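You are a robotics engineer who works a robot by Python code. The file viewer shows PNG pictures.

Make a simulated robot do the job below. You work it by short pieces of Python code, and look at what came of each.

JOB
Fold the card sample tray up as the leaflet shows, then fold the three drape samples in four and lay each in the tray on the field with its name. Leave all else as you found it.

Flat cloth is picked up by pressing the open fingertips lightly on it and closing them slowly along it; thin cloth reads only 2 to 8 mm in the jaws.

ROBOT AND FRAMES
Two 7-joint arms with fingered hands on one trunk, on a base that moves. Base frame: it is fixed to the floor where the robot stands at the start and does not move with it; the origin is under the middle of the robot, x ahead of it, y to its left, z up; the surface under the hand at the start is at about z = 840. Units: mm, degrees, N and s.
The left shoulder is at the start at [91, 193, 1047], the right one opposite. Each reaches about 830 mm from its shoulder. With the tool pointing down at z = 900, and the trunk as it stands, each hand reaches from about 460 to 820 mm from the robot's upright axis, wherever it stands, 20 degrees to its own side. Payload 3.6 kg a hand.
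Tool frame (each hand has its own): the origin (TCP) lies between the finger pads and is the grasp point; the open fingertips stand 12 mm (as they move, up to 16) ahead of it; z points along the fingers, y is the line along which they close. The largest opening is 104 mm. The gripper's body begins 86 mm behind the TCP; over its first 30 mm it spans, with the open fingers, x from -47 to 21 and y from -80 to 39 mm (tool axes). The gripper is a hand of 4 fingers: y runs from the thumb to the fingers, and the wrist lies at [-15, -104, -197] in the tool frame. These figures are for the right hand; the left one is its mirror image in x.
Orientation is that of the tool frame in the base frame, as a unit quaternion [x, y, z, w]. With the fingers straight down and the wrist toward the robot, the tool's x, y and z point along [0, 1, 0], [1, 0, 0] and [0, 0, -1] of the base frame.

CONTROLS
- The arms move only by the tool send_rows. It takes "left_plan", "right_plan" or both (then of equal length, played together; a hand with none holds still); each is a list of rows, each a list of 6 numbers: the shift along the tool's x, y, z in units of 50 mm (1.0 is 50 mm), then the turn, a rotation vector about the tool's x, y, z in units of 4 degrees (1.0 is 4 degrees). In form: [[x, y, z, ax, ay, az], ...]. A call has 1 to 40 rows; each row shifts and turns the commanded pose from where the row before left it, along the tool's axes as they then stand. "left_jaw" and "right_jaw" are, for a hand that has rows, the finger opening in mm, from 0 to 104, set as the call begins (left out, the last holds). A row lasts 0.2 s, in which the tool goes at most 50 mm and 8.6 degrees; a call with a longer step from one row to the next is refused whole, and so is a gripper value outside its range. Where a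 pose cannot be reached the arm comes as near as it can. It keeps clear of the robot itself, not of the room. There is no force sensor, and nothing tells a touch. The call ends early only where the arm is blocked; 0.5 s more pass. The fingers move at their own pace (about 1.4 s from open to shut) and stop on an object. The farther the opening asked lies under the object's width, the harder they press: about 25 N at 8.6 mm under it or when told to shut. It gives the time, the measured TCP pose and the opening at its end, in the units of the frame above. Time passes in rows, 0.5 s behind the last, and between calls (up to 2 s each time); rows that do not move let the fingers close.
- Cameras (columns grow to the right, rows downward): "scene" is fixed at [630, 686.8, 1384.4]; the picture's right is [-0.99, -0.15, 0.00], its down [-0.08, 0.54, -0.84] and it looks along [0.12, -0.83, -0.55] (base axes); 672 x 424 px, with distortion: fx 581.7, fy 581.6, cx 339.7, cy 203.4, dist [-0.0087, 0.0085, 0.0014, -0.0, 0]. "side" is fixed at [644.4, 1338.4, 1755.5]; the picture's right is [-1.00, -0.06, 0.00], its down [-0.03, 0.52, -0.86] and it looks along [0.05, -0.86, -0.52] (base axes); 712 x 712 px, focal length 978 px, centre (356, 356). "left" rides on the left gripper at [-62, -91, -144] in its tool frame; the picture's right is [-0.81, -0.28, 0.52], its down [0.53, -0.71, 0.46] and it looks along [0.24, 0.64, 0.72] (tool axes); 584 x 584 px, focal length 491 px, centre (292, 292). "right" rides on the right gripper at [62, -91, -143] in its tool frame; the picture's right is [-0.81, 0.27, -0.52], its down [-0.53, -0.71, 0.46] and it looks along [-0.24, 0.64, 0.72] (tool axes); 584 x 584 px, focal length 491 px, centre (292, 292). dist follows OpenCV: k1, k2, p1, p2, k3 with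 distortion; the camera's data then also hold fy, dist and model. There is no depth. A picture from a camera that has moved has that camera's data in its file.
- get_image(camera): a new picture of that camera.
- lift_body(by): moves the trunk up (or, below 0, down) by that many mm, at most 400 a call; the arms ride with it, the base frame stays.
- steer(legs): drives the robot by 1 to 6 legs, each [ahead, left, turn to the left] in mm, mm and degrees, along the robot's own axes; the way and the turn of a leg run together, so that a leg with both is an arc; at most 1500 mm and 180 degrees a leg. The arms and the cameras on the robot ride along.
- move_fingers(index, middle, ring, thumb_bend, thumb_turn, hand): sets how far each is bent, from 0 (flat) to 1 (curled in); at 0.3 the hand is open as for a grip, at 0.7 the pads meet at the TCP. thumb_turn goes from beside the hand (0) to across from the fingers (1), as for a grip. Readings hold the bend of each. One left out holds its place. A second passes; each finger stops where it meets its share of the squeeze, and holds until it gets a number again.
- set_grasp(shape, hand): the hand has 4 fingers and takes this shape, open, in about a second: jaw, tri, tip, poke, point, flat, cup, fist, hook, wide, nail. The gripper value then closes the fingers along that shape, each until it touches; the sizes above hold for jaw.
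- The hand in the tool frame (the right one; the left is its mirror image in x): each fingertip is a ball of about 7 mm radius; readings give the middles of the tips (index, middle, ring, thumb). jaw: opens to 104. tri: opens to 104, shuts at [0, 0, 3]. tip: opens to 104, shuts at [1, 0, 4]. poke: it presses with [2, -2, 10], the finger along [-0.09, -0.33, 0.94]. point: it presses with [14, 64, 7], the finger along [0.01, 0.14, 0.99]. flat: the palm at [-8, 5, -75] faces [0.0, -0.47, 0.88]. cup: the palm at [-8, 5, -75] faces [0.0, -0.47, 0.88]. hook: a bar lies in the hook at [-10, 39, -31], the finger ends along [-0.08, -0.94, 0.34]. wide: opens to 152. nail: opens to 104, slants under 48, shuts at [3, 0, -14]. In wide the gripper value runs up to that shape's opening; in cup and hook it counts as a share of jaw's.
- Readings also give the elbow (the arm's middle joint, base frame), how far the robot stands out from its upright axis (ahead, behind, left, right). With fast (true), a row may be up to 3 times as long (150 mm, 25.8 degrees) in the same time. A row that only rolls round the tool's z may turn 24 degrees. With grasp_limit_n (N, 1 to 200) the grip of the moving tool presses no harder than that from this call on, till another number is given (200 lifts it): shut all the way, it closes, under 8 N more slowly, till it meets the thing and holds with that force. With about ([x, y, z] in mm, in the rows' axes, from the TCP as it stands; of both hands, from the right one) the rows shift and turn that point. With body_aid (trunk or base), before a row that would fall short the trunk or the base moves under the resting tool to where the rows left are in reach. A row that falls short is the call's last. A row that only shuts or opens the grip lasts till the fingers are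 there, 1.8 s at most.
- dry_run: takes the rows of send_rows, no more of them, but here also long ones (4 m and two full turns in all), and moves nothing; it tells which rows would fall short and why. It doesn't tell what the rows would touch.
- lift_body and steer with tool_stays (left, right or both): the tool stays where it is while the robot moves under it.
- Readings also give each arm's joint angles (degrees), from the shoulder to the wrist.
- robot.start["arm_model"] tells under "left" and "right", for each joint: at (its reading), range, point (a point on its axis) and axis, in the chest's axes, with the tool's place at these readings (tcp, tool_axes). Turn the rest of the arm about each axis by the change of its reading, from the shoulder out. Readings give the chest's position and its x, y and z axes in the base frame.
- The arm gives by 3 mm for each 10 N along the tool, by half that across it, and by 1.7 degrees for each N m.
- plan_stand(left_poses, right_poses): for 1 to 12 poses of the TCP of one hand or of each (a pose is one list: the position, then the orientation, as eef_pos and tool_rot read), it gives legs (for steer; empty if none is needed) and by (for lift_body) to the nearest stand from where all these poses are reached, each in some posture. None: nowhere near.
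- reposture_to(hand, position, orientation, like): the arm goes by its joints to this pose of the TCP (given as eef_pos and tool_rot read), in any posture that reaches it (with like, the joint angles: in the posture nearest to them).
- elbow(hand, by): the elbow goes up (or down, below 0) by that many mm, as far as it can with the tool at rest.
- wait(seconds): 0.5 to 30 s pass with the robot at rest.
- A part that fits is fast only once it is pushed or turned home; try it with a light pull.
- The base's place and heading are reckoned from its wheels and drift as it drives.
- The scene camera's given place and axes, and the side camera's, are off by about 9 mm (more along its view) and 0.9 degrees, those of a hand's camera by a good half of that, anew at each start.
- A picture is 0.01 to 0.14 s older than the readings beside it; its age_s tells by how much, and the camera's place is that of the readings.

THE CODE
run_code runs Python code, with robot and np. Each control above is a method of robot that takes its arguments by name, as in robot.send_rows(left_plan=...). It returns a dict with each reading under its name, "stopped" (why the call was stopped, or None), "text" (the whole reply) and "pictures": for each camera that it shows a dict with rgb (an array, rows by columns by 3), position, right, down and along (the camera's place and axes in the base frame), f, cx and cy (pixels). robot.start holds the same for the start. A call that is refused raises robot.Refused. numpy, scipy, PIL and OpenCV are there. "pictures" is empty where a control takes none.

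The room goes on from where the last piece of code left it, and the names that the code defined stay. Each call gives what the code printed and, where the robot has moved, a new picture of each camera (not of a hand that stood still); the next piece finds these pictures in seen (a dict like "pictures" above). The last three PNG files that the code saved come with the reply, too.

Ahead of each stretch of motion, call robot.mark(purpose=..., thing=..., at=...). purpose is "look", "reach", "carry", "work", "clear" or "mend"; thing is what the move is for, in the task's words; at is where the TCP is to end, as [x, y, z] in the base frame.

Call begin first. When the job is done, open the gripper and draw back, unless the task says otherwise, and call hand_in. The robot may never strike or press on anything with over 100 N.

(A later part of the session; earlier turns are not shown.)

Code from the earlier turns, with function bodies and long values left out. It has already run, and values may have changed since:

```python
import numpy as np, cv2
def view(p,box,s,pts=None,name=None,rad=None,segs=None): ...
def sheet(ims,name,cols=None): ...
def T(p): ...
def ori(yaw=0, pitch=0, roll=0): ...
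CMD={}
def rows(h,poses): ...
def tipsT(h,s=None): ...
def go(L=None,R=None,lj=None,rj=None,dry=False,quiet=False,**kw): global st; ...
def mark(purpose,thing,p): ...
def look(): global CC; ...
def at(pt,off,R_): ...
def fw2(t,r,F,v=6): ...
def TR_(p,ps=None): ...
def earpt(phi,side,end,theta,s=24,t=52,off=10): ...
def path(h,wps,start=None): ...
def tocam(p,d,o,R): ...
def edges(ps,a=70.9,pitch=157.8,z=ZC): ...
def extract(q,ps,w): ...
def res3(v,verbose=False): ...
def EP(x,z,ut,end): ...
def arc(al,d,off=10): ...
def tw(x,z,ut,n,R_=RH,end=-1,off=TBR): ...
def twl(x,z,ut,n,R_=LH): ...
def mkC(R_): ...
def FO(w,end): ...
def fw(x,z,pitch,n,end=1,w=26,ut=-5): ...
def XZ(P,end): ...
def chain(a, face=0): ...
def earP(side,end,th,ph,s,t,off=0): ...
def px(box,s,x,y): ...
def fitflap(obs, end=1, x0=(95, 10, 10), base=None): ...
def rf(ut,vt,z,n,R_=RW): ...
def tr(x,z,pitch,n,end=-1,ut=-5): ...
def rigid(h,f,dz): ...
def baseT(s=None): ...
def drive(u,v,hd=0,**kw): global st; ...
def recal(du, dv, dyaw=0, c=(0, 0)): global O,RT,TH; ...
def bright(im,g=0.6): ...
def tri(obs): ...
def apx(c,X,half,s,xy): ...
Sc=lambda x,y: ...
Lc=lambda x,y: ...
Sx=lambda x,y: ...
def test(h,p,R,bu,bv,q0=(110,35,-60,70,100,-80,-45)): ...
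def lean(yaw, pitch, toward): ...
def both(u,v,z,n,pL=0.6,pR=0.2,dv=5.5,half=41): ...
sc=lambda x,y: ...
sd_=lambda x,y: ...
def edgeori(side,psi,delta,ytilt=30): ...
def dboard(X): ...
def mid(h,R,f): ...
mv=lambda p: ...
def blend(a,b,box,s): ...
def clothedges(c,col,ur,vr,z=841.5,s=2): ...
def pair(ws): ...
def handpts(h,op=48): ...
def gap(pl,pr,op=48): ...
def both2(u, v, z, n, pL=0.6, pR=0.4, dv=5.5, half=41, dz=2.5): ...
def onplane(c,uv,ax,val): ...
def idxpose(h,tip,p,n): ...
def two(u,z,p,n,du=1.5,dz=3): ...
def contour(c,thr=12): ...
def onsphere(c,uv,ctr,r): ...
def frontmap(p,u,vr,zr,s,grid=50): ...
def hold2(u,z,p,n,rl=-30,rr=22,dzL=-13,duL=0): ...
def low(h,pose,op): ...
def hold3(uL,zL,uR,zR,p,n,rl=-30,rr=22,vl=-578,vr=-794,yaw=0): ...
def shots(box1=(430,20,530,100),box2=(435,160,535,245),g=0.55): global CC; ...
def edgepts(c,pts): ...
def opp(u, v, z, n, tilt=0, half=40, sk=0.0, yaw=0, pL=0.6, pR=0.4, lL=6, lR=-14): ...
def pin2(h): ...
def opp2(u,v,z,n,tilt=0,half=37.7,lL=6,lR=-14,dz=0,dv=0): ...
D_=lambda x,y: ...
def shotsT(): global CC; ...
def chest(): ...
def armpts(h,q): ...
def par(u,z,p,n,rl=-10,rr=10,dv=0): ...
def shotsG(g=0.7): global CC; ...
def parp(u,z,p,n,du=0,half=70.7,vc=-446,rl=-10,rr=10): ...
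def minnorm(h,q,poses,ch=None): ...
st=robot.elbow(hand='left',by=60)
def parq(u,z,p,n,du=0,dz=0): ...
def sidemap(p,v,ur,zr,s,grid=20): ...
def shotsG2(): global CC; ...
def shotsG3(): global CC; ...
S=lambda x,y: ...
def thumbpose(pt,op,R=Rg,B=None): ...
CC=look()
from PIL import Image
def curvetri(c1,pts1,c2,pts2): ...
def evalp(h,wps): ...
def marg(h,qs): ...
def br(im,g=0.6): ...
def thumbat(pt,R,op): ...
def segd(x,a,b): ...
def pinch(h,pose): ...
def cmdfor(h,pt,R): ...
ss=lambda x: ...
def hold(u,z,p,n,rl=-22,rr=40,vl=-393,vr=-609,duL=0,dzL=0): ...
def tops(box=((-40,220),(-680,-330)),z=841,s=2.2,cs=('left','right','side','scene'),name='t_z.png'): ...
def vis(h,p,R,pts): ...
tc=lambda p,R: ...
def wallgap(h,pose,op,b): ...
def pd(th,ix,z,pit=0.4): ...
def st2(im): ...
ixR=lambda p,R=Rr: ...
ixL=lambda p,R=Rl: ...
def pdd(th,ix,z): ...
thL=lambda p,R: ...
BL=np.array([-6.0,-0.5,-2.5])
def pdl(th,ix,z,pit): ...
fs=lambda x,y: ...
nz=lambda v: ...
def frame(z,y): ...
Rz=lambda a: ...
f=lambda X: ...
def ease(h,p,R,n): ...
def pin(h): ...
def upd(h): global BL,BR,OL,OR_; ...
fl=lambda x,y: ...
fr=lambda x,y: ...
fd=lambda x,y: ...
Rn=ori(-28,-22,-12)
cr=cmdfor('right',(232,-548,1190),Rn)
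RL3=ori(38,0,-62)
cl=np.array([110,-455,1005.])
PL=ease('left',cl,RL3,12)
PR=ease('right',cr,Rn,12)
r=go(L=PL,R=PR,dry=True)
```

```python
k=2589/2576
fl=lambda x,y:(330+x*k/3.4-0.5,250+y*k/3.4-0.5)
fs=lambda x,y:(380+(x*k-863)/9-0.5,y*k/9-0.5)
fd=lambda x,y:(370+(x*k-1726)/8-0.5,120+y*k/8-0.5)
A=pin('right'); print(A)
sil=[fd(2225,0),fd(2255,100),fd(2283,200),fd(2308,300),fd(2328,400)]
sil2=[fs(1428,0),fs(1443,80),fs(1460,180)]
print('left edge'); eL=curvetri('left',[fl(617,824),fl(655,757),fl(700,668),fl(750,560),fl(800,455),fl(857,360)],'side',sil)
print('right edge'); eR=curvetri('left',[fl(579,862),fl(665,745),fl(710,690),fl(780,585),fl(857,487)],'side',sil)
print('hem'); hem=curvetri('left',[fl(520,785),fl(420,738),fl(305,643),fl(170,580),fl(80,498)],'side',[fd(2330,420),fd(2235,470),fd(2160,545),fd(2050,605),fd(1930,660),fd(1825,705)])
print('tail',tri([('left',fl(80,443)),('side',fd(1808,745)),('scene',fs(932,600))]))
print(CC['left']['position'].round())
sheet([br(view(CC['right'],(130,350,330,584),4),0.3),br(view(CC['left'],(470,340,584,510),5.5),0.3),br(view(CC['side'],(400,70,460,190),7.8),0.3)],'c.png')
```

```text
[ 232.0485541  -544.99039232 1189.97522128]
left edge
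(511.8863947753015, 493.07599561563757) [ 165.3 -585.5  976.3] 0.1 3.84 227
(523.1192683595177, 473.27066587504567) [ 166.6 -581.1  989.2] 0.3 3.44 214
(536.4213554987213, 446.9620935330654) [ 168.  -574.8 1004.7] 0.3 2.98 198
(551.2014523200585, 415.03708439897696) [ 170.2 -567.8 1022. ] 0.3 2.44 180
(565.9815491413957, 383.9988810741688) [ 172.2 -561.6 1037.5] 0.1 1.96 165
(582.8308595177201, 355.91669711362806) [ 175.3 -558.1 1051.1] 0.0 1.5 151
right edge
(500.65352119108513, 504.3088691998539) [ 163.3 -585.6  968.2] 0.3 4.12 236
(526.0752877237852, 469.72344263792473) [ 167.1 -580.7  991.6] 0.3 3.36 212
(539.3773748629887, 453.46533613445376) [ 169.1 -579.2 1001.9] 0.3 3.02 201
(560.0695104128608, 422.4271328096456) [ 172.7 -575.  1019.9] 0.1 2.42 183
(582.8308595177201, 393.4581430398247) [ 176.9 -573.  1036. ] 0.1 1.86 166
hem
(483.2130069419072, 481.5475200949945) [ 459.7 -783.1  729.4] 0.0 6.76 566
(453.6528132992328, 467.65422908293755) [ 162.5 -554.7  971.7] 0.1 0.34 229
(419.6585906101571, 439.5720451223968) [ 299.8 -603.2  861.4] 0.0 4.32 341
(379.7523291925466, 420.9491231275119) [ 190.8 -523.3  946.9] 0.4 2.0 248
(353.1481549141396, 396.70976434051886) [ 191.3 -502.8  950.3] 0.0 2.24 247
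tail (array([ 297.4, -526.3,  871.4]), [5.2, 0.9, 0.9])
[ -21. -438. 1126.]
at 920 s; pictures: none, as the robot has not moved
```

View /workdir/runs/start0/c.png

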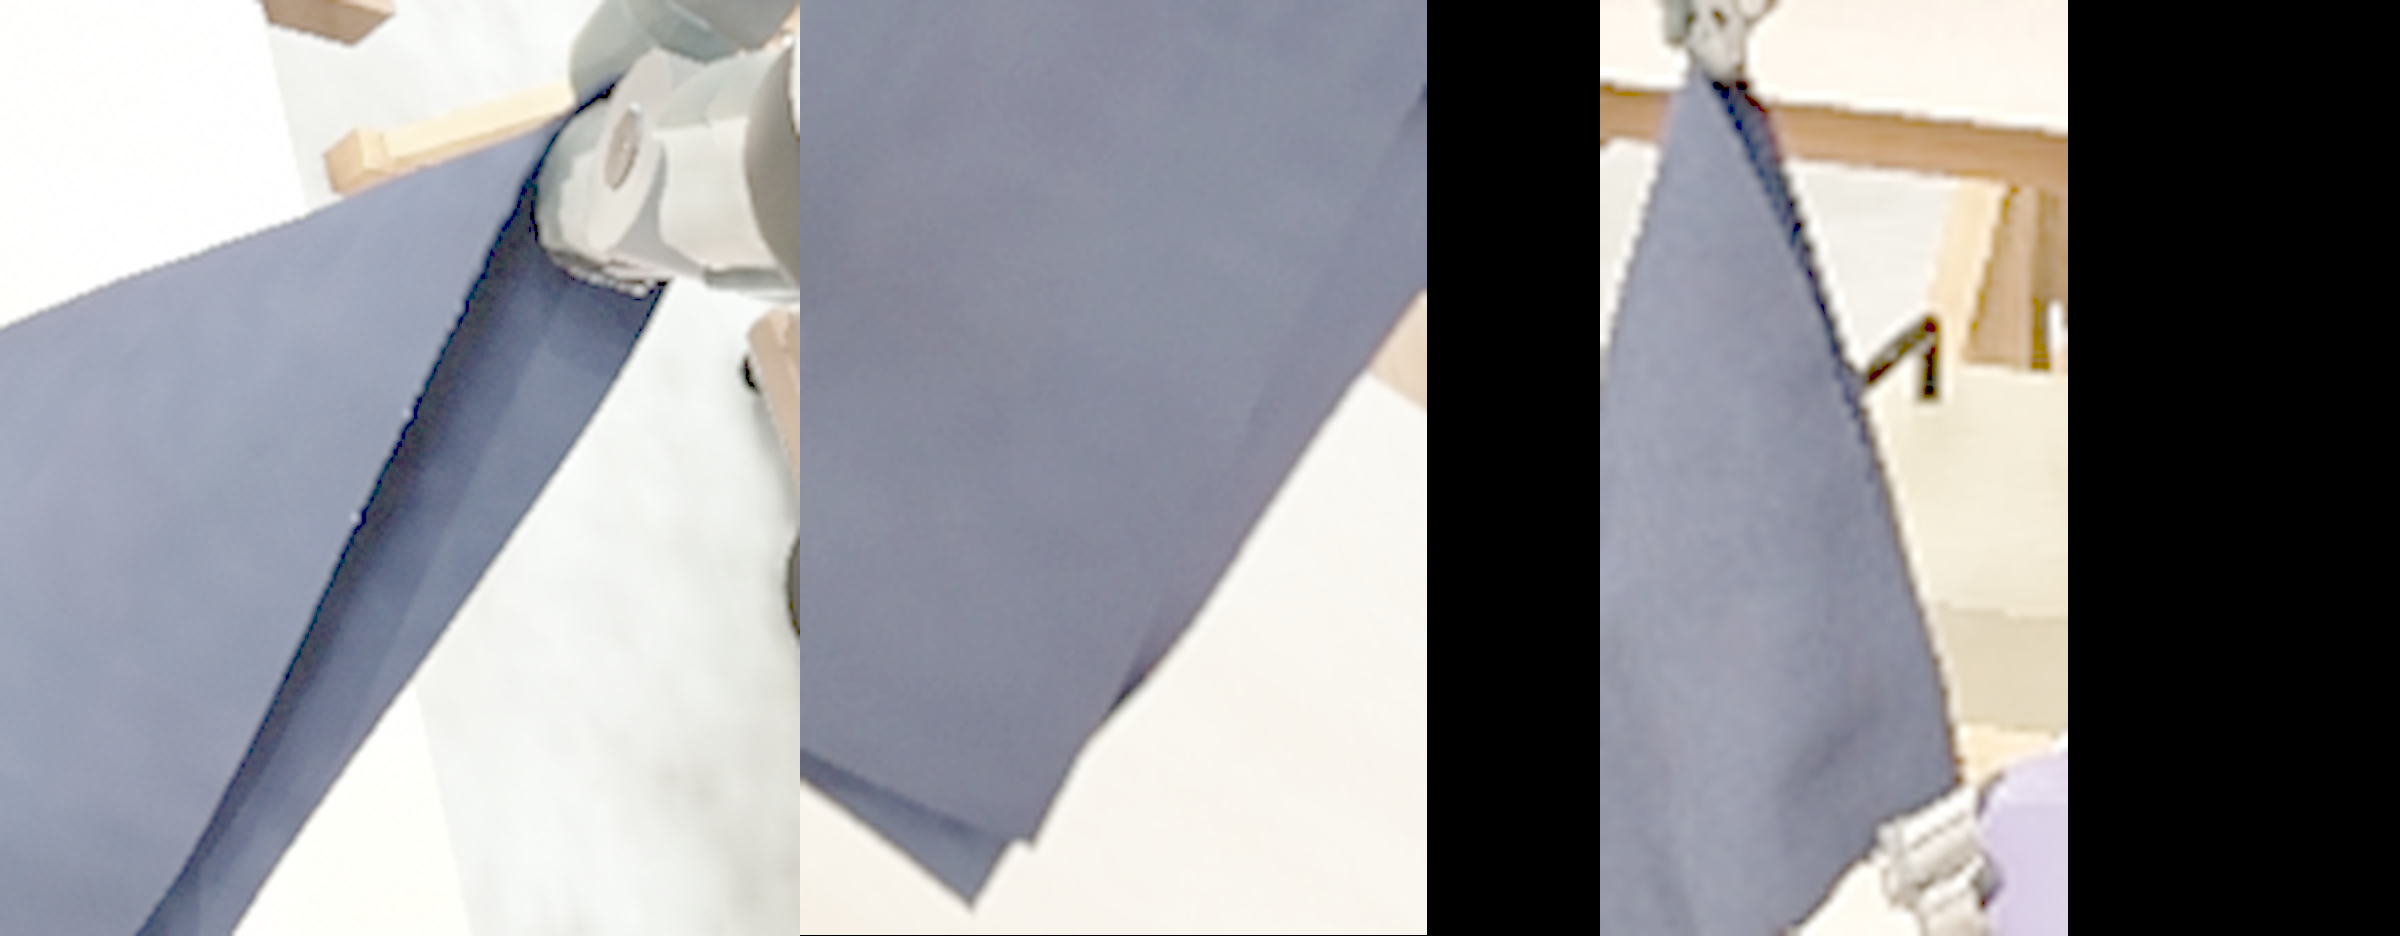

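```python
upd('right');upd('left')
pr0,Rr0=CMD['right']
def qend(h,wps):
    P=path(h,wps); q=minnorm(h,st[h+'_joint angles'],P); return np.array(q)
res=[]
for P in ((232,-545,1190),(232,-600,1185),(232,-490,1185),(260,-560,1175),(200,-560,1175),(260,-620,1175)):
    P=np.array(P,float); best=None
    for a in (0,-10,-20,-30,-40):
        Rn=Rz(a)@Rr0; q=qend('right',[(cmdfor('right',P,Rn),Rn,8)])
        if q[:,5].min()>-113 and q[:,3].min()>20 and q[:,1].min()>-20: best=(a,q[-1].round())
    bl=None
    for yaw in (50,55,60,65,70,75):
      for roll in (-60,-75,-90):
        Rn=ori(yaw,0,roll); q=qend('left',[(P+[-45,15,-130],Rn,8),(P+[-45,0,-200],Rn,3)])
        if q[-4:,5].min()>-113 and q[:,6].max()<168: bl=(yaw,roll,q[-1].round(),armpts('left',q[-1])[0][3])
    print(P,best,bl)
```

```text
[ 232. -545. 1190.] (-10, array([ 155.,   -2.,  -83.,   40.,   41., -107.,   57.])) (65, -75, array([ 113.,    1.,  -81.,   96.,   -2., -108.,  164.]), array([ -45., -272.,  983.]))
[ 232. -600. 1185.] (-20, array([ 154.,    0.,  -85.,   35.,   39., -109.,   58.])) (70, -75, array([ 114.,  -13.,  -83.,   79.,   -3., -109.,  167.]), array([ -58., -345.,  991.]))
[ 232. -490. 1185.] (0, array([ 154.,   -4.,  -81.,   44.,   43., -104.,   56.])) (65, -75, array([ 111.,   11.,  -80.,  106.,   -3., -108.,  163.]), array([ -47., -218.,  973.]))
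[ 260. -560. 1175.] (-10, array([ 153.,   -4.,  -84.,   30.,   40., -100.,   54.])) (75, -75, array([ 113.,  -10.,  -82.,   77.,   -4., -109.,  168.]), array([ -54., -328.,  985.]))
[ 200. -560. 1175.] (0, array([ 153.,   15.,  -79.,   71.,   45., -112.,   61.])) (60, -75, array([ 111.,    2.,  -83.,  103.,   -4., -109.,  165.]), array([ -47., -267.,  971.]))
[ 260. -620. 1175.] (-10, array([ 152.,    8.,  -83.,   44.,   40., -102.,   54.])) (75, -60, array([ 120.,  -25.,  -79.,   52.,   11., -104.,  159.]), array([ -80., -404., 1028.]))
at 920 s; pictures: none, as the robot has not moved
```

```python
Rn=Rz(-18)@Rr0; cr=cmdfor('right',(235,-595,1185),Rn)
RL4=ori(64,0,-72); cl=np.array([128,-592,1058.])-BL-RL4@np.array([0,-25.5,3.3])
PL=ease('left',cl,RL4,11); PR=ease('right',cr,Rn,11)
evalp('left',[(cl,RL4,12)]); print(vis('left',cl,RL4,[(180,-592,1053),(160,-612,971),(195,-590,1110)]), round(gap(PL[-1],PR[-1],36)))
r=go(L=PL,R=PR,dry=True)
if r['text'].startswith('every'): go(L=PL,R=PR,lj=36)
```

```text
left q end [ 122.   -5.  -75.   98.    6. -118.  159.] min/max q6 -118 -96 elbow [ -42. -303. 1033.] min elbow z 993.0
[[356, 423], [241, 570], [466, 331]] 116
left rows 11 max step [18.1  3.8]
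right rows 11 max step [6.8 2.4]
left hand would fall short: row 8, 9 (row 8: the arm would meet the other arm; short by 8.0 mm and 2.0 degrees; the last pose is in reach with the trunk moved by 50.0 mm; with body_aid the robot looks for a place from which the rows are in reach)
left fingertips at the last pose, as now bent (base frame): [[580.0, -736.0, 1059.0], [522.0, -721.0, 1066.0], [512.0, -714.0, 1053.0], [540.0, -773.0, 1059.0]]
right fingertips at the last pose, as now bent (base frame): [[646.0, -817.0, 1186.0], [637.0, -787.0, 1243.0], [621.0, -788.0, 1252.0], [639.0, -806.0, 1182.0]]
at 920 s; pictures: scene, side
```

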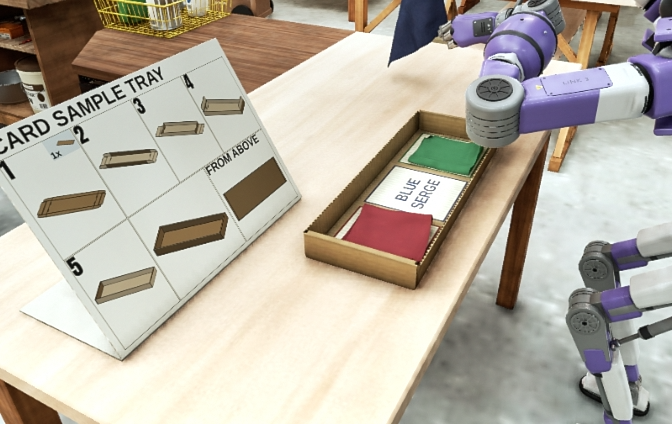

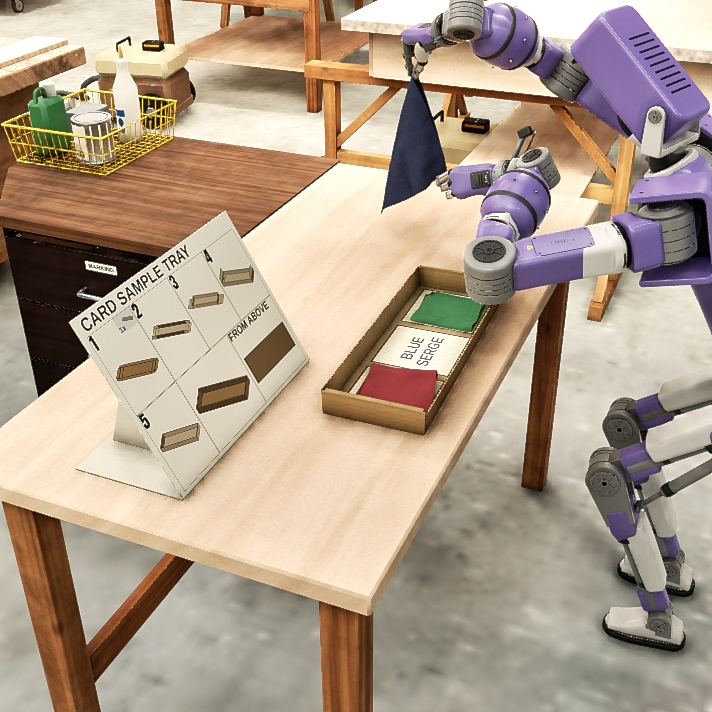

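```python
for yaw,roll,z,Pv,a in ((60,-85,1050,-595,-18),(55,-80,1050,-595,-18),(60,-90,1060,-595,-18),(64,-90,1040,-595,-18)):
    Rn=Rz(a)@Rr0; cr=cmdfor('right',(235,Pv,1185),Rn)
    RL4=ori(yaw,0,roll); cl=np.array([135,Pv+3,z])-BL-RL4@np.array([0,-25.5,3.3])
    PL=ease('left',cl,RL4,11); PR=ease('right',cr,Rn,11)
    PL+=[(cl+[30,0,0],RL4),(cl+[60,5,0],RL4),(cl+[55,10,-40],RL4),(cl+[50,15,-70],RL4)]
    evalp('left',[(cl,RL4,12),(cl+[60,5,0],RL4,3),(cl+[50,15,-70],RL4,3)])
    r=robot.dry_run(left_plan=rows('left',PL),right_plan=rows('right',PR+[PR[-1]]*4)); print(yaw,roll,z,r['text'].split('\n')[0])
```

```text
left q end [109.   3. -84.  95. -13. -98. 171.] min/max q6 -109 -95 elbow [ -49. -260.  962.] min elbow z 962.0
60 -85 1050 every row is in reach
left q end [110.   6. -81.  98.  -7. -93. 166.] min/max q6 -106 -93 elbow [ -47. -244.  967.] min elbow z 967.0
55 -80 1050 every row is in reach
left q end [109.   3. -84.  94. -17. -97. 174.] min/max q6 -108 -95 elbow [ -50. -260.  958.] min elbow z 958.0
60 -90 1060 every row is in reach
left q end [ 107.    0.  -86.   91.  -19. -101.  176.] min/max q6 -112 -96 elbow [ -54. -275.  950.] min elbow z 950.0
64 -90 1040 every row is in reach
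at 920 s; pictures: scene, side
```

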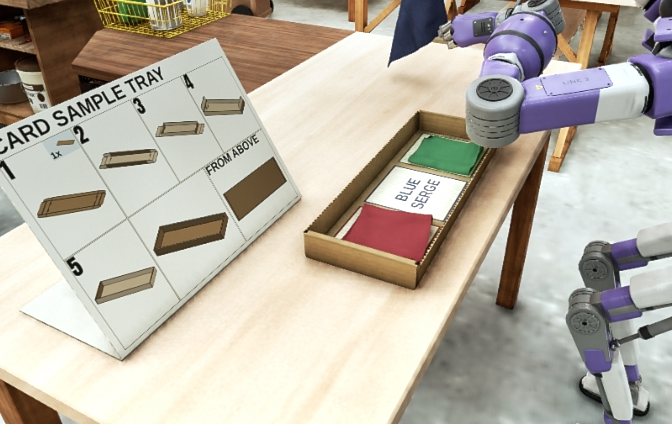

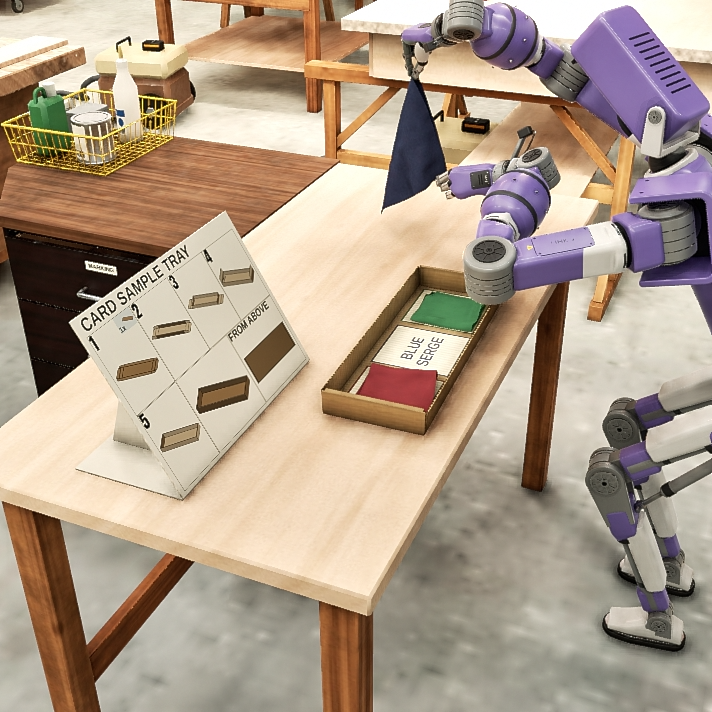

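```python
Rn=Rz(-18)@Rr0; cr=cmdfor('right',(235,-595,1185),Rn)
RL4=ori(58,0,-79); cl=np.array([132,-591,1050])-BL-RL4@np.array([0,-25.5,3.3])
PL=ease('left',cl,RL4,11); PR=ease('right',cr,Rn,11)
evalp('left',[(cl,RL4,12)]); print(T(st['left_elbow']))
r=robot.dry_run(left_plan=rows('left',PL),right_plan=rows('right',PR)); print(r['text'].split('\n')[0])
if r['text'].startswith('every'): go(L=PL,R=PR,lj=36); print(T(st['left_elbow']))
```

```text
left q end [ 117.   -0.  -77.  104.   -1. -110.  161.] min/max q6 -110 -95 elbow [ -41. -276. 1006.] min elbow z 990.0
[ -81.90378724 -100.16696788  989.2       ]
every row is in reach
t 922.7 stopped None
left pos [ 140.8 -569.5 1051.9] err [-7.8  0.5 -2.6] rot err [ 0.3 -0.4 -0.4] open 36.0 q [112.7, -0.8, -74.5, 105.6, -6.2, -110.3, 156.6]
   tips [[157.3, -550.6, 1051.2], [98.1, -548.0, 1052.0], [87.7, -543.5, 1037.4], [129.1, -593.4, 1051.2]] tool [[0.2, 24.8, 3.9], [8.8, -4.7, -46.8], [25.2, -6.6, -55.1], [-0.1, -26.4, 2.9]]
right pos [ 233.6 -592.3 1186.7] err [-0.1  9.  -1.6] rot err [0.2 0.3 0.7] open 0.2 q [154.6, -1.0, -86.1, 34.5, 40.9, -107.5, 57.3]
   tips [[239.3, -597.7, 1184.3], [218.6, -572.5, 1241.3], [205.6, -578.9, 1250.0], [228.3, -589.6, 1181.3]] tool [[1.3, 6.4, 5.0], [-9.3, -2.8, -59.2], [-24.8, -3.8, -65.9], [-1.2, -7.2, 3.3]]
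>> left joints allow a turn about the tool's z of: [190.0, -10.0]
>> right joints allow a turn about the tool's z of: [0.0, -80.0]
[ -44.43549536 -278.5381738   985.3       ]
at 923 s; pictures: scene, right, left, side
```

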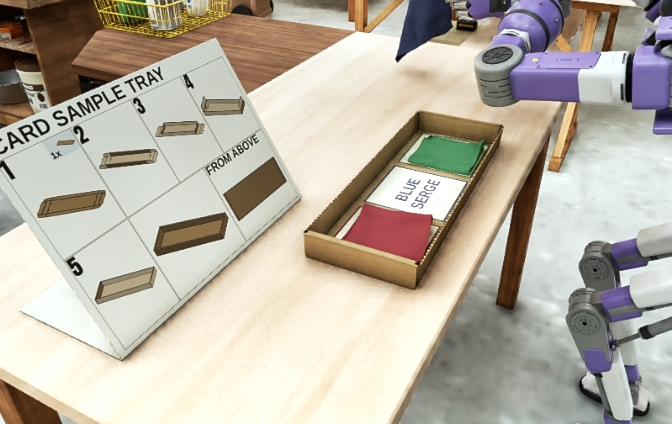

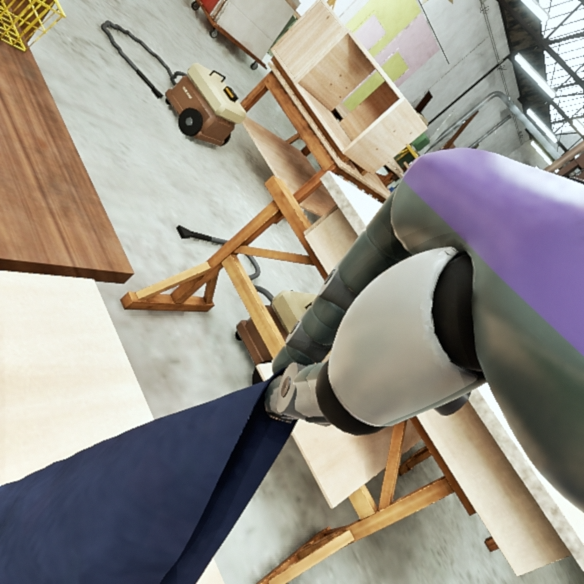

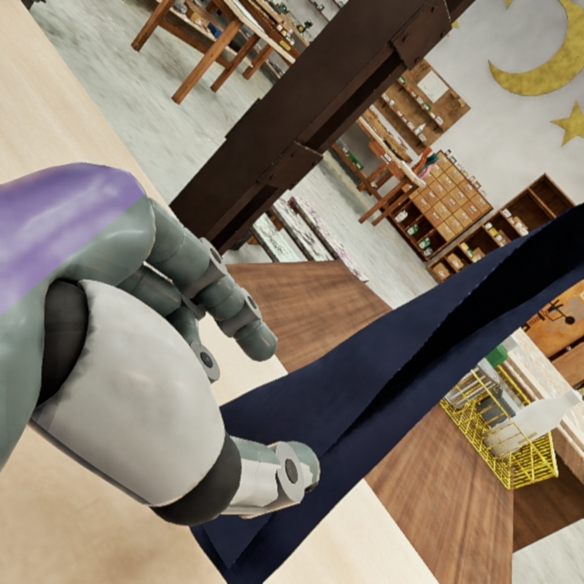

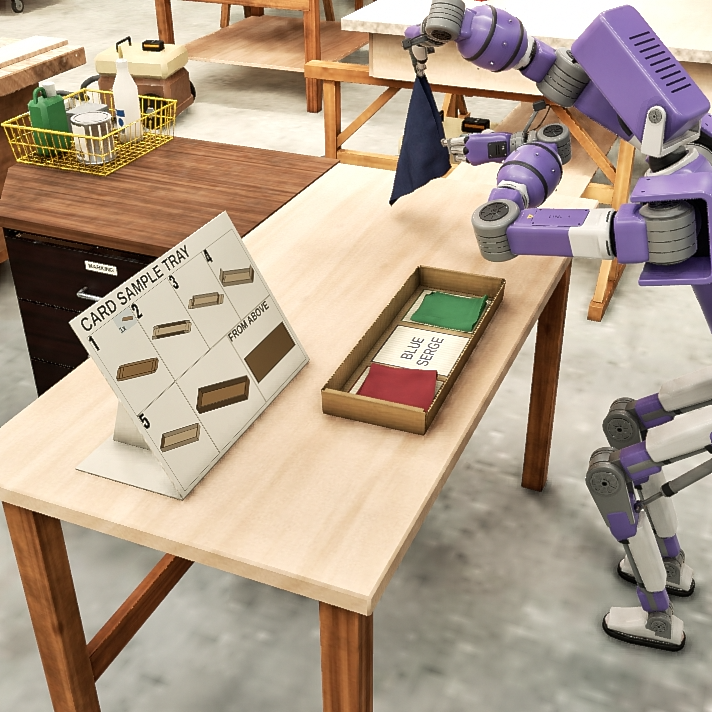

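```python
look(); look()
sheet([br(view(CC['left'],(180,200,584,584),3),0.3),br(view(CC['side'],(385,70,475,210),8.2),0.35)],'c.png')
print(CC['left']['position'].round())
```

```text
[ -10. -580. 1144.]
at 927 s; pictures: none, as the robot has not moved
```

View /workdir/runs/start0/c.png

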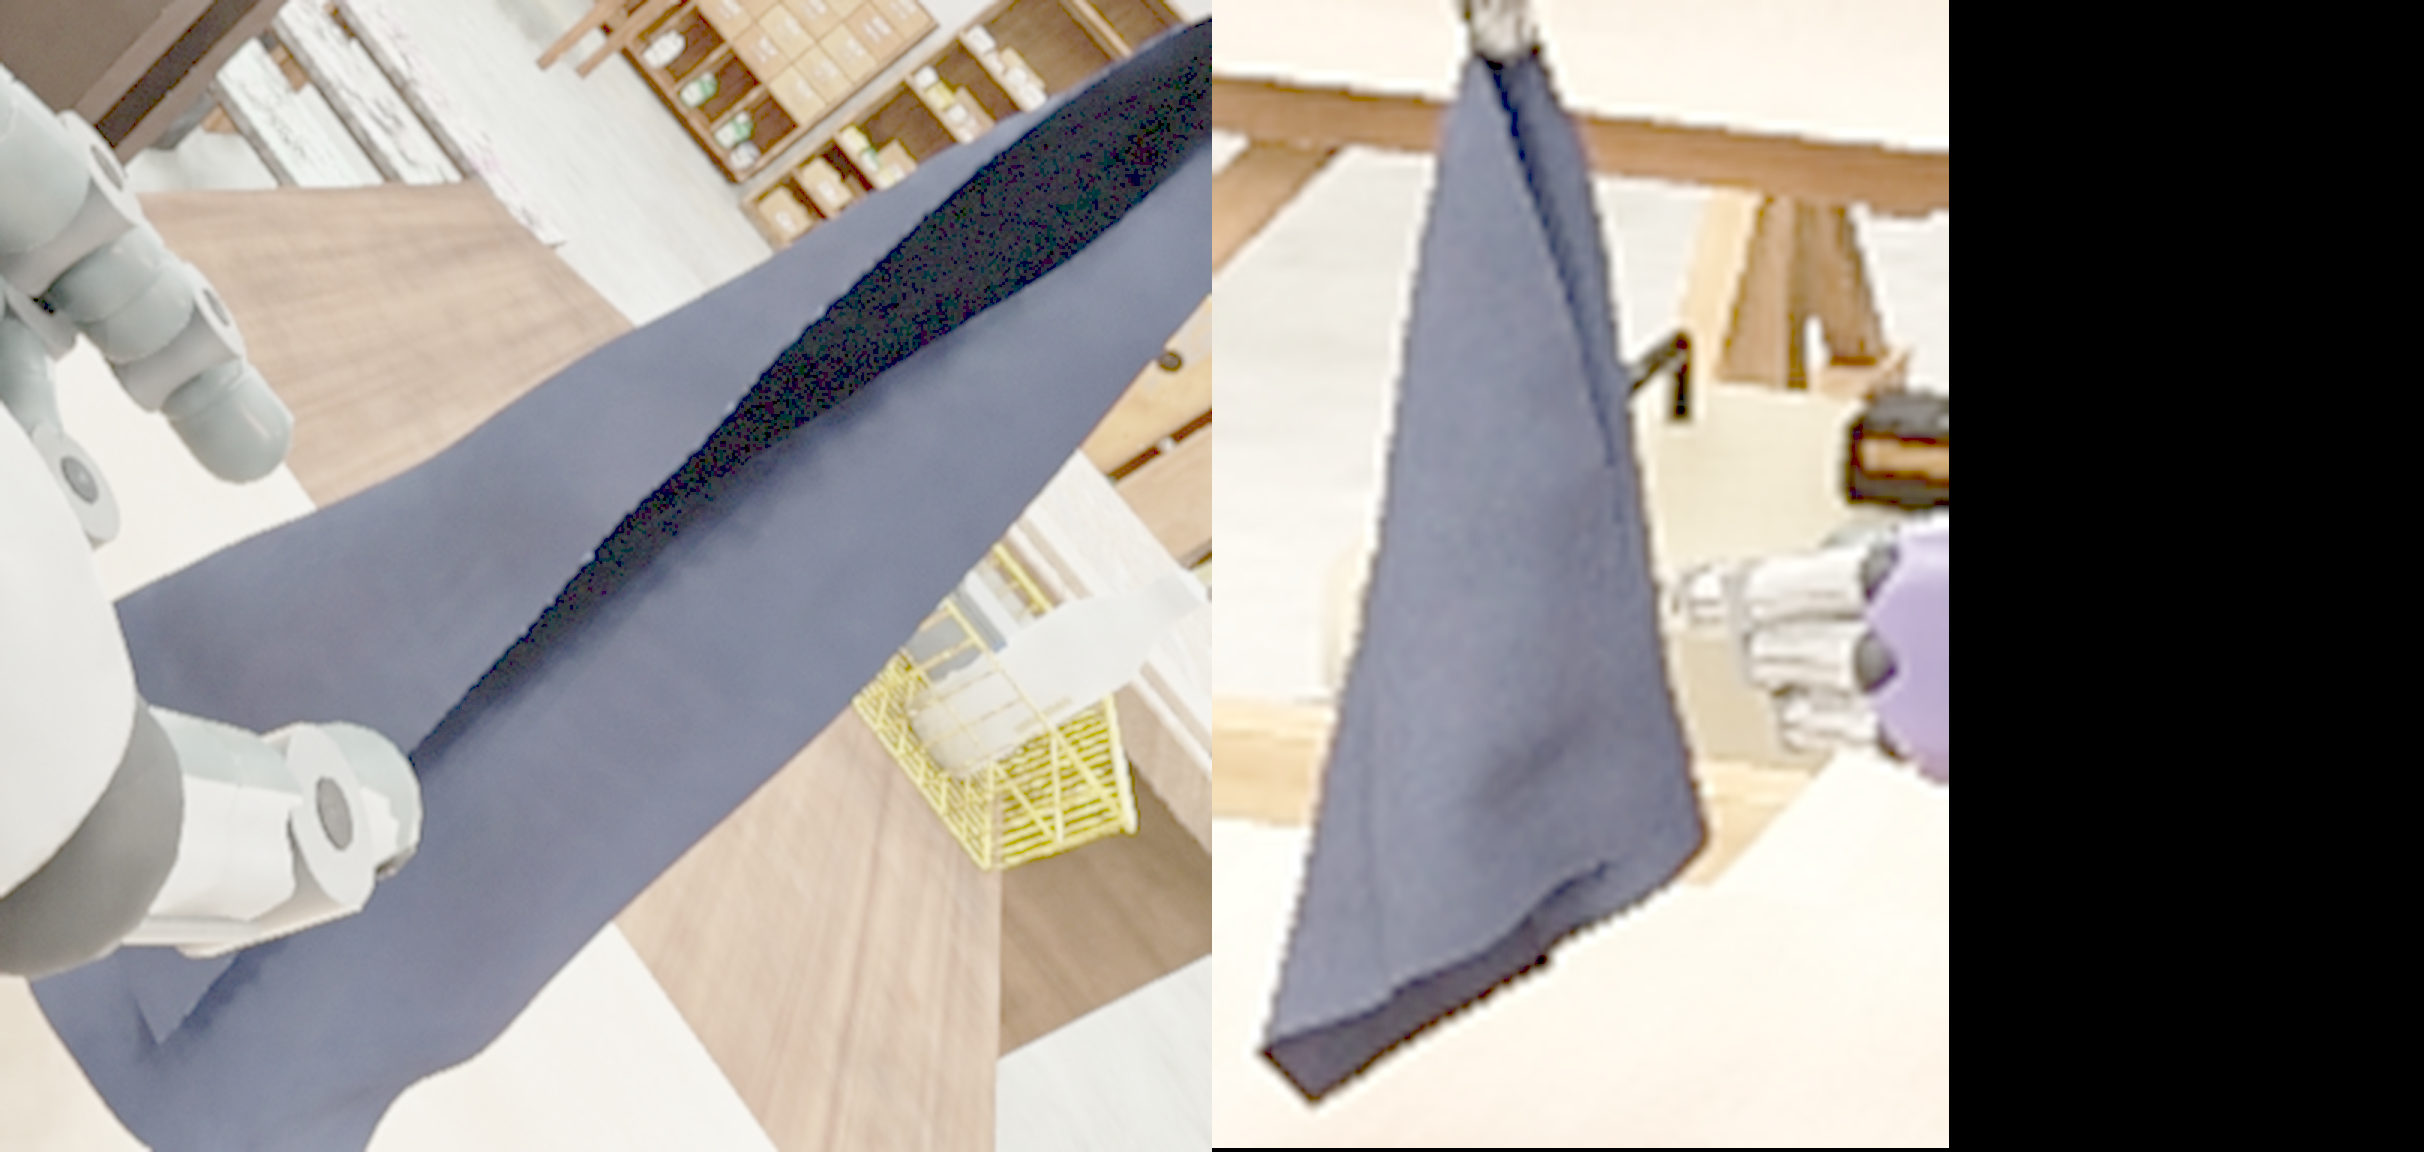

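```python
fl=lambda x,y:(180+x/3-0.5,200+y/3-0.5)
fd=lambda x,y:(385+(x-1212)/8.2-0.5,70+y/8.2-0.5)
A=pin('right'); print(A)
le=[fd(1492,90),fd(1520,170),fd(1560,290),fd(1597,410),fd(1628,510),fd(1655,620),fd(1683,730),fd(1708,830)]
print('left edge'); eL=curvetri('left',[fl(950,195),fl(820,312),fl(730,408),fl(590,555),fl(500,660),fl(410,760),fl(240,955),fl(160,1043)],'side',le)
sil=[fd(1560,90),fd(1592,180),fd(1615,300),fd(1635,420),fd(1655,560),fd(1683,730),fd(1708,830)]
print('right edge'); eR=curvetri('left',[fl(1210,295),fl(1080,450),fl(860,695),fl(615,918),fl(480,1050)],'side',sil)
print('shadow line');
for xy,u in (((1000,305),205),((830,420),197),((680,530),190),((540,650),186)): print(onplane('left',fl(*xy),0,u))
print('left bulge')
for xy,u in (((640,330),235),((430,460),230),((230,548),225),((115,603),225)): print(onplane('left',fl(*xy),0,u))
```

```text
[ 233.79182069 -593.67696912 1182.76973415]
left edge
(496.1666666666667, 264.5) [ 221.6 -582.4 1134.1] 0.5 1.34 51
(452.8333333333333, 303.5) [ 213.3 -584.5 1110.6] 0.0 2.08 76
(422.83333333333337, 335.5) [ 208.2 -587.7 1092.6] 0.2 2.62 94
(376.16666666666663, 384.5) [ 199.9 -592.5 1064.4] 0.3 3.56 123
(346.16666666666663, 419.5) [ 195.  -596.8 1044.5] 0.3 4.24 144
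(316.16666666666663, 452.83333333333337) [ 190.8 -600.8 1024.6] 0.1 4.86 164
(259.5, 517.8333333333333) [ 182.3 -609.2  984.8] 0.2 6.1 205
(232.83333333333334, 547.1666666666667) [ 178.1 -612.8  966.1] 0.2 6.72 225
right edge
(582.8333333333333, 297.8333333333333) [ 223.9 -614.4 1151.1] 0.2 0.26 39
(539.5, 349.5) [ 217.2 -620.8 1125.3] 0.2 1.22 66
(466.1666666666667, 431.16666666666663) [ 211.2 -631.5 1080.3] 0.4 2.52 112
(384.5, 505.5) [ 204.  -638.4 1030. ] 0.2 3.84 162
(339.5, 549.5) [ 199.7 -643.7  999.2] 0.2 4.48 193
shadow line
[ 205.  -597.7 1130.6]
[ 197.  -596.4 1104.9]
[ 190.  -596.2 1080.8]
[ 186.  -598.1 1055. ]
left bulge
[ 235.  -569.6 1082.6]
[ 230.  -565.  1039.8]
[ 225.  -555.   999.2]
[ 225.  -549.1  971.2]
at 927 s; pictures: none, as the robot has not moved
```

```python
upd('left'); RL4=CMD['left'][1]; p0=CMD['left'][0].copy(); th0=tipsT('left')[3]
thw=lambda X,R=RL4,op=36:np.array(X,float)-BL-R@np.array([-0.1,-(op/2+8.4),2.9])
wl=[(thw((185,-604,1070)),RL4,3),(thw((209,-603,1072)),RL4,2),(thw((221,-594,1070)),RL4,2),(thw((221,-580,1062)),RL4,2)]
evalp('left',wl)
r=robot.dry_run(left_plan=rows('left',path('left',wl))); print(r['text'].split('\n')[0])
if r['text'].startswith('every'):
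    mark('mend','blue drape sample corner',thw((195,-585,985)))
    go(L=wl); print(T(st['left_elbow']))
    look()
    sheet([br(view(CC['left'],(130,200,534,584),3),0.3),br(view(CC['side'],(385,70,475,210),8.2),0.35)],'c.png')
```

```text
left q end [115.   1. -71.  87.  -3. -92. 155.] min/max q6 -106 -92 elbow [ -42. -271. 1002.] min elbow z 994.0
every row is in reach
t 928.8 stopped None
left pos [ 233.  -553.3 1062.1] err [-7.4  3.2 -3. ] rot err [ 0.2 -0.4  0. ] open 36.0 q [115.7, 1.5, -72.2, 89.5, -2.7, -93.1, 156.1]
   tips [[249.3, -534.3, 1061.4], [190.1, -532.1, 1062.2], [179.6, -527.7, 1047.6], [221.4, -577.3, 1061.5]] tool [[0.2, 24.8, 3.9], [8.8, -4.7, -46.8], [25.2, -6.6, -55.1], [-0.1, -26.4, 2.9]]
>> left joints allow a turn about the tool's z of: [210.0, -50.0]
[ -41.30336473 -264.08653868 1003.4       ]
at 929 s; pictures: scene, left, side
```

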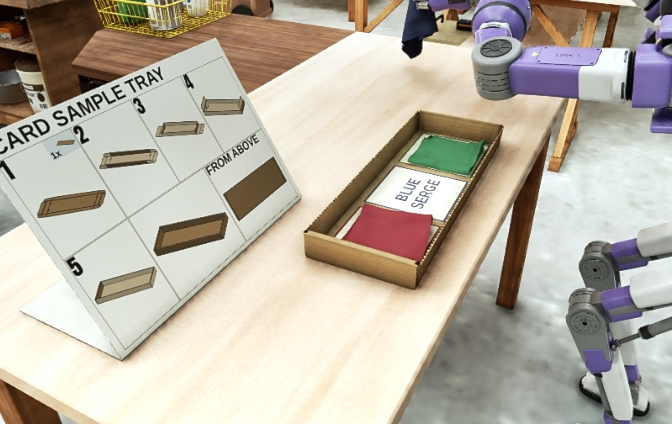

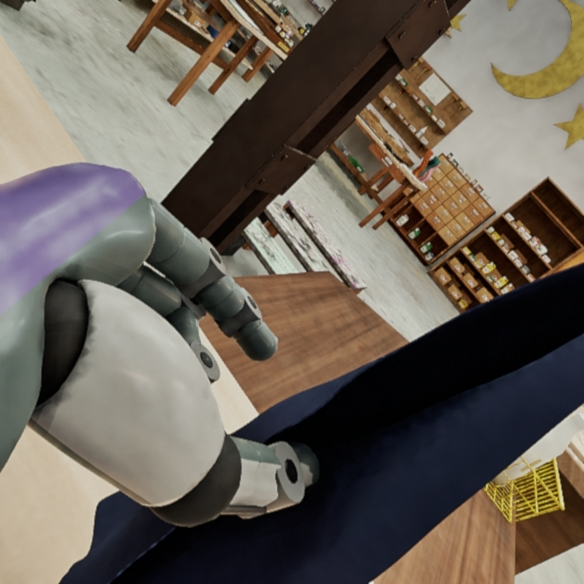

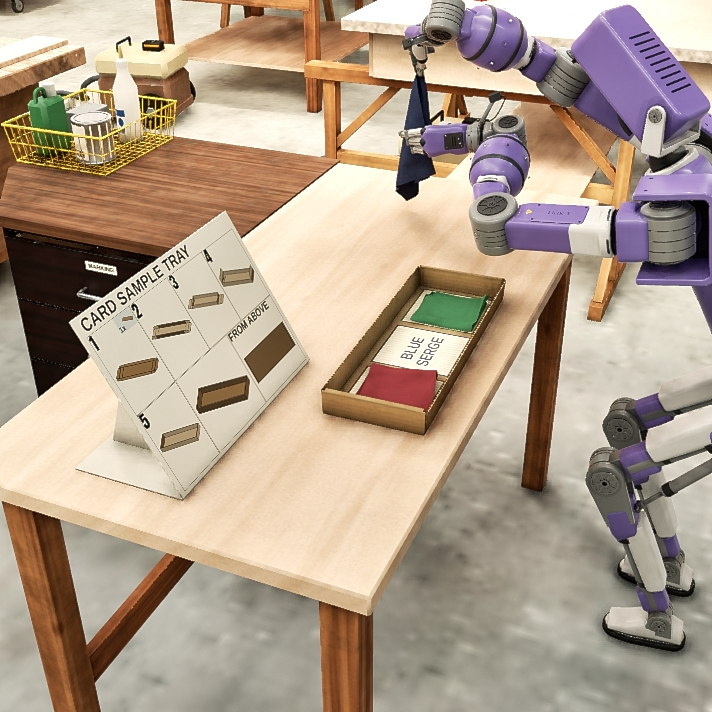

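```python
look(); look()
sheet([br(view(CC['left'],(30,250,584,584),2.6),0.3),br(view(CC['side'],(380,70,460,210),6.2),0.35),br(view(CC['scene'],(390,0,460,70),8),0.35)],'c.png')
print(CC['left']['position'].round())
```

```text
[  82. -565. 1156.]
at 929 s; pictures: none, as the robot has not moved
```

View /workdir/runs/start0/c.png

```text
read_image /workdir/runs/start0/c.png failed: ret.returncode=1, ret.stderr=b'convert: the picture is 4320x868 pixels; each side may be at most 4096\n'
```

```python
def strip(ims,name):
    C=Image.new('RGB',(sum(i.width for i in ims),max(i.height for i in ims))); x=0; xs=[]
    for i in ims: C.paste(i,(x,0)); xs.append(x); x+=i.width
    C.save(name); print('offsets',xs,C.size)
strip([br(view(CC['left'],(30,250,584,584),2.5),0.3),br(view(CC['side'],(380,70,460,210),6),0.35),br(view(CC['scene'],(390,0,460,70),8),0.35)],'c.png')
```

```text
offsets [0, 1385, 1865] (2425, 840)
at 929 s; pictures: none, as the robot has not moved
```

View /workdir/runs/start0/c.png

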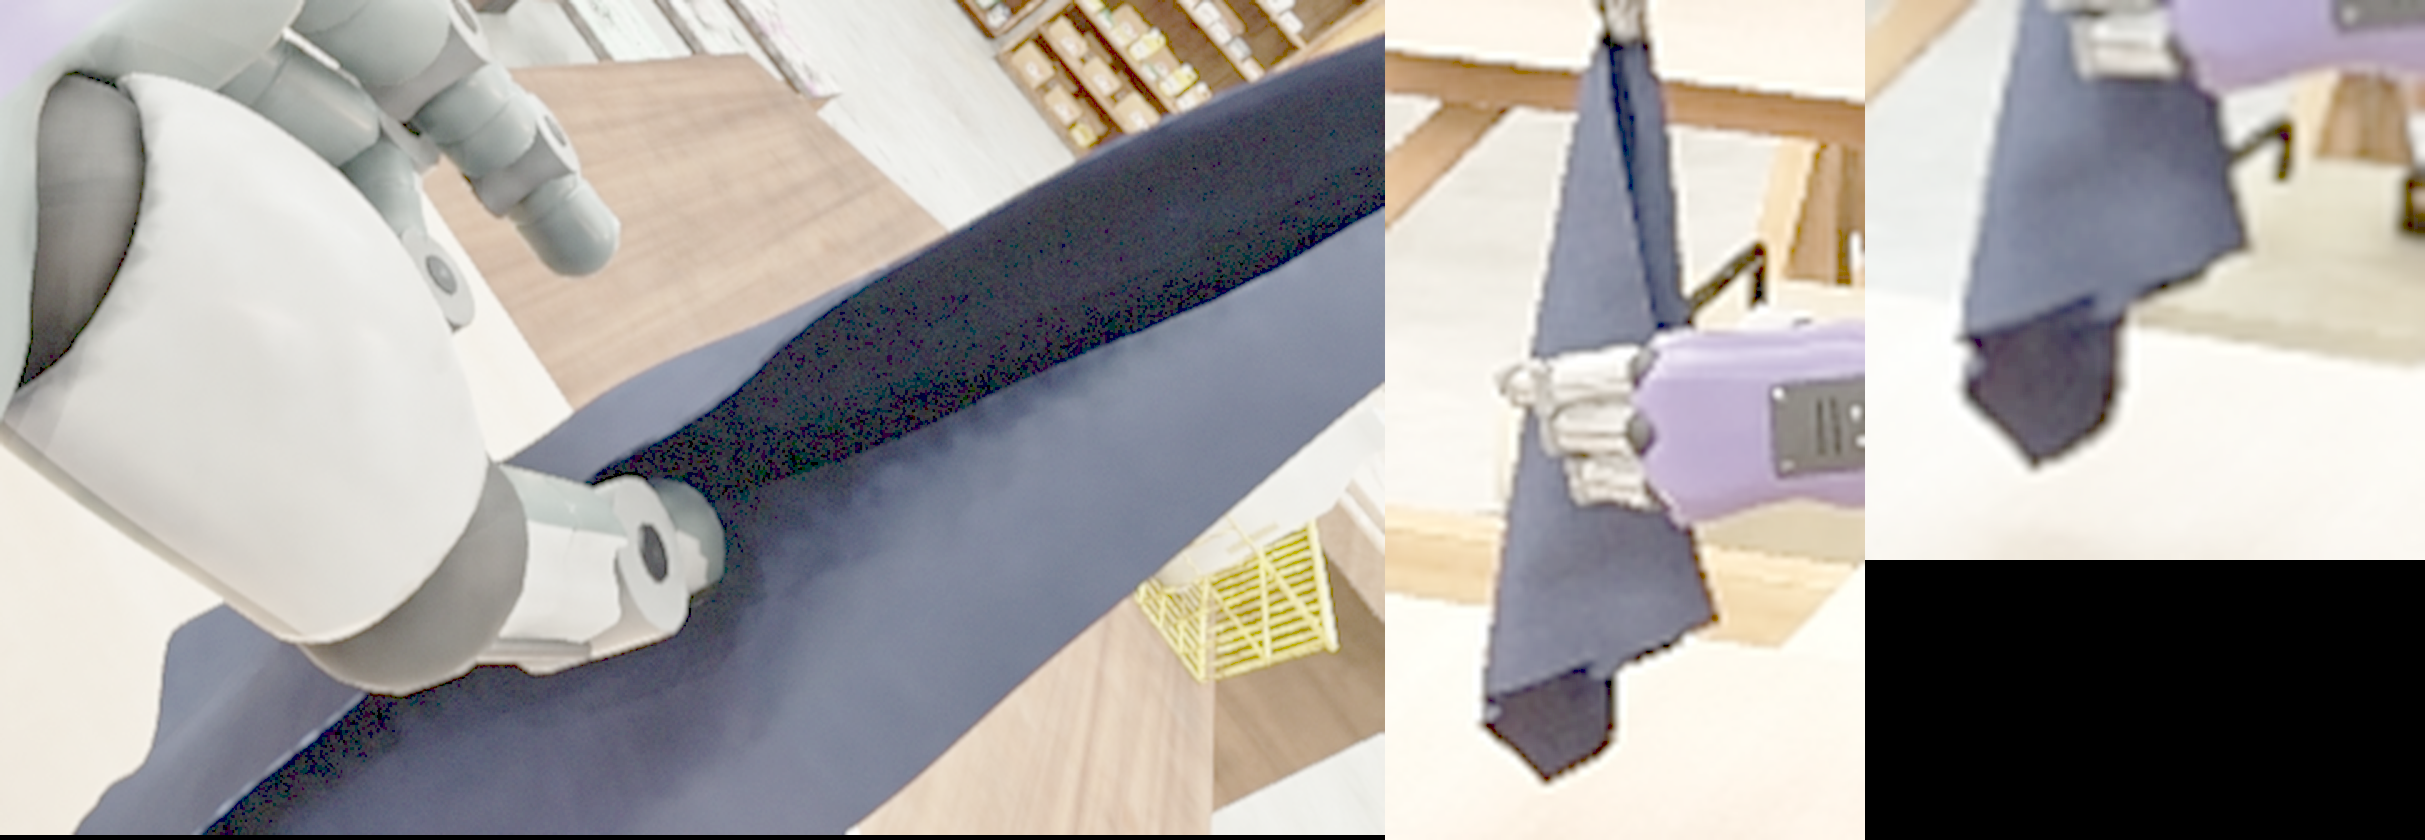

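```python
fl=lambda x,y:(30+x/2.5-0.5,250+y/2.5-0.5)
fd=lambda x,y:(380+(x-1385)/6-0.5,70+y/6-0.5)
fs=lambda x,y:(390+(x-1865)/8-0.5,y/8-0.5)
le=[fd(1612,90),fd(1630,180),fd(1655,320),fd(1672,430),fd(1692,530),fd(1718,620)]
eL=curvetri('left',[fl(1100,165),fl(840,305),fl(700,420),fl(600,470),fl(365,695),fl(200,832)],'side',le)
print('corner',onsphere('side',fd(1718,620),A,226),onsphere('scene',fs(2248,247),A,226),tri([('side',fd(1718,620)),('scene',fs(2248,247))]))
print(tipsT('left')[[0,3]].round())
for v in (-620,-600,-580,-560): print(v,onplane('side',fd(1718,620),1,v),onplane('side',fd(1600,665),1,v),onplane('side',fd(1485,700),1,v))
```

```text
(469.5, 315.5) [ 227.6 -572.1 1135.8] 0.2 0.72 52
(365.5, 371.5) [ 218.3 -567.3 1104.4] 0.6 1.48 84
(309.5, 417.5) [ 213.9 -568.2 1083. ] 0.4 1.9 105
(269.5, 437.5) [ 210.2 -565.9 1069.9] 0.4 2.22 119
(175.5, 527.5) [ 203.2 -570.7 1025.9] 0.4 3.3 161
(109.5, 582.3) [ 196.2 -572.2  996.1] 0.5 4.1 192
corner [ 190. -584.  961.] [ 191. -586.  961.] (array([ 189. , -581.3,  962.4]), [0.1, 0.1])
[[ 249. -534. 1061.]
 [ 221. -577. 1061.]]
-620 [ 201.9 -620.   947.2] [ 249.1 -620.   922.2] [ 296.5 -620.   900.8]
-600 [ 195.1 -600.   955. ] [ 241.9 -600.   930.3] [ 288.8 -600.   909.1]
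-580 [ 188.4 -580.   962.9] [ 234.7 -580.   938.4] [ 281.1 -580.   917.5]
-560 [ 181.6 -560.   970.8] [ 227.5 -560.   946.5] [ 273.5 -560.   925.8]
at 929 s; pictures: none, as the robot has not moved
```

```python
upd('left'); RL5=ori(65,0,-60)
wl=[(thw((221,-578,1048),mid('left',RL5,0.15),18),mid('left',RL5,0.15),1),(thw((214,-578,1010),mid('left',RL5,0.6),18),mid('left',RL5,0.6),3),(thw((207,-577,974),RL5,18),RL5,3)]
evalp('left',wl)
r=robot.dry_run(left_plan=rows('left',path('left',wl))); print(r['text'].split('\n')[0])
if r['text'].startswith('every'):
    go(L=wl,lj=18); print(T(st['left_elbow']))
```

```text
left q end [ 114.   -6.  -73.   80.    6. -104.  150.] min/max q6 -104 -94 elbow [ -49. -309.  994.] min elbow z 994.0
every row is in reach
t 931.3 stopped None
left pos [ 212.2 -560.8  975.9] err [-7.2  2.5 -2.4] rot err [ 0.1 -0.6 -0.1] open 12.9 q [120.4, -4.1, -82.1, 82.5, 15.7, -103.9, 158.6]
   tips [[219.0, -552.9, 976.0], [163.6, -543.2, 994.2], [150.4, -538.7, 984.8], [208.4, -573.4, 975.1]] tool [[-1.4, 10.1, 2.4], [9.4, -4.5, -53.9], [24.4, -6.1, -61.3], [-0.3, -13.0, 2.0]]
>> left joints allow a turn about the tool's z of: [160.0, -60.0]
[ -44.3910099  -297.89787476 1024.5       ]
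at 932 s; pictures: scene, left, side
```

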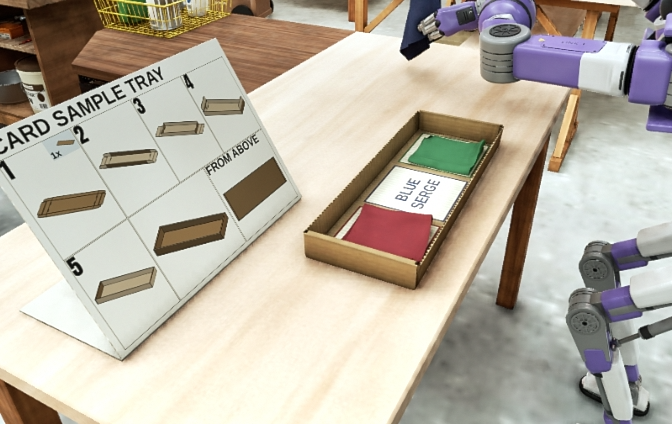

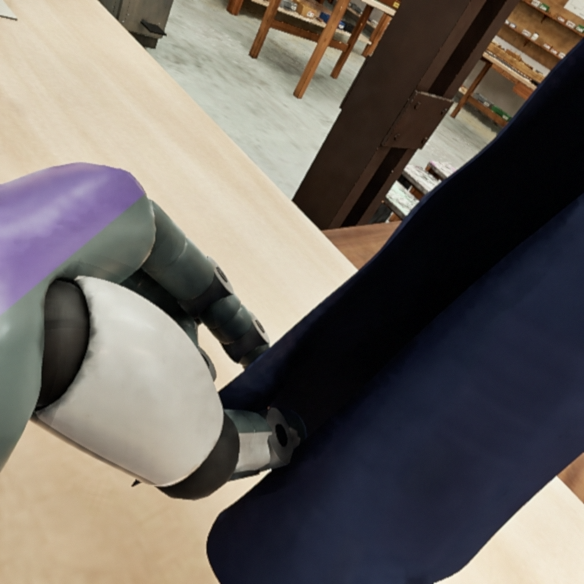

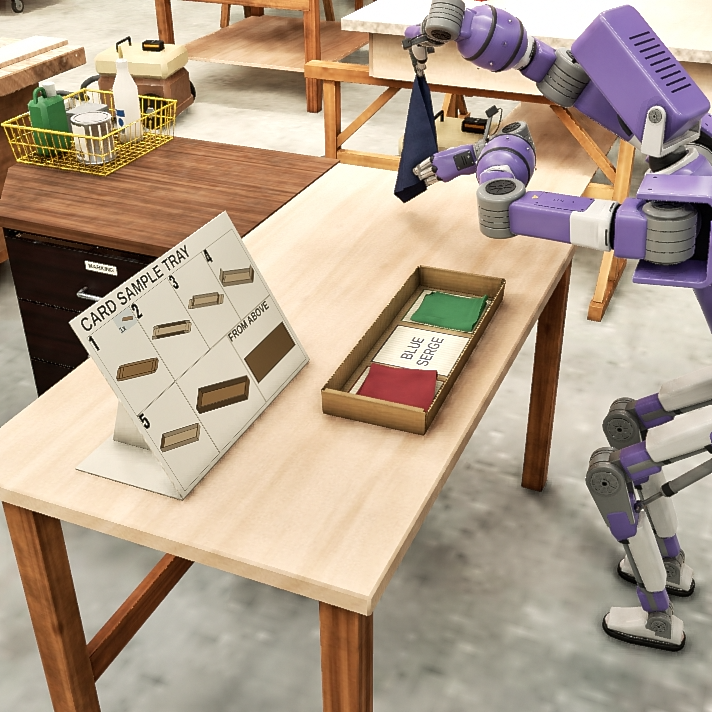

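```python
look(); look()
strip([br(view(CC['left'],(130,250,480,584),2.6),0.3),br(view(CC['side'],(380,130,460,220),9),0.35),br(view(CC['scene'],(390,0,460,70),10),0.35)],'c.png')
```

```text
offsets [0, 910, 1630] (2330, 868)
at 934 s; pictures: none, as the robot has not moved
```

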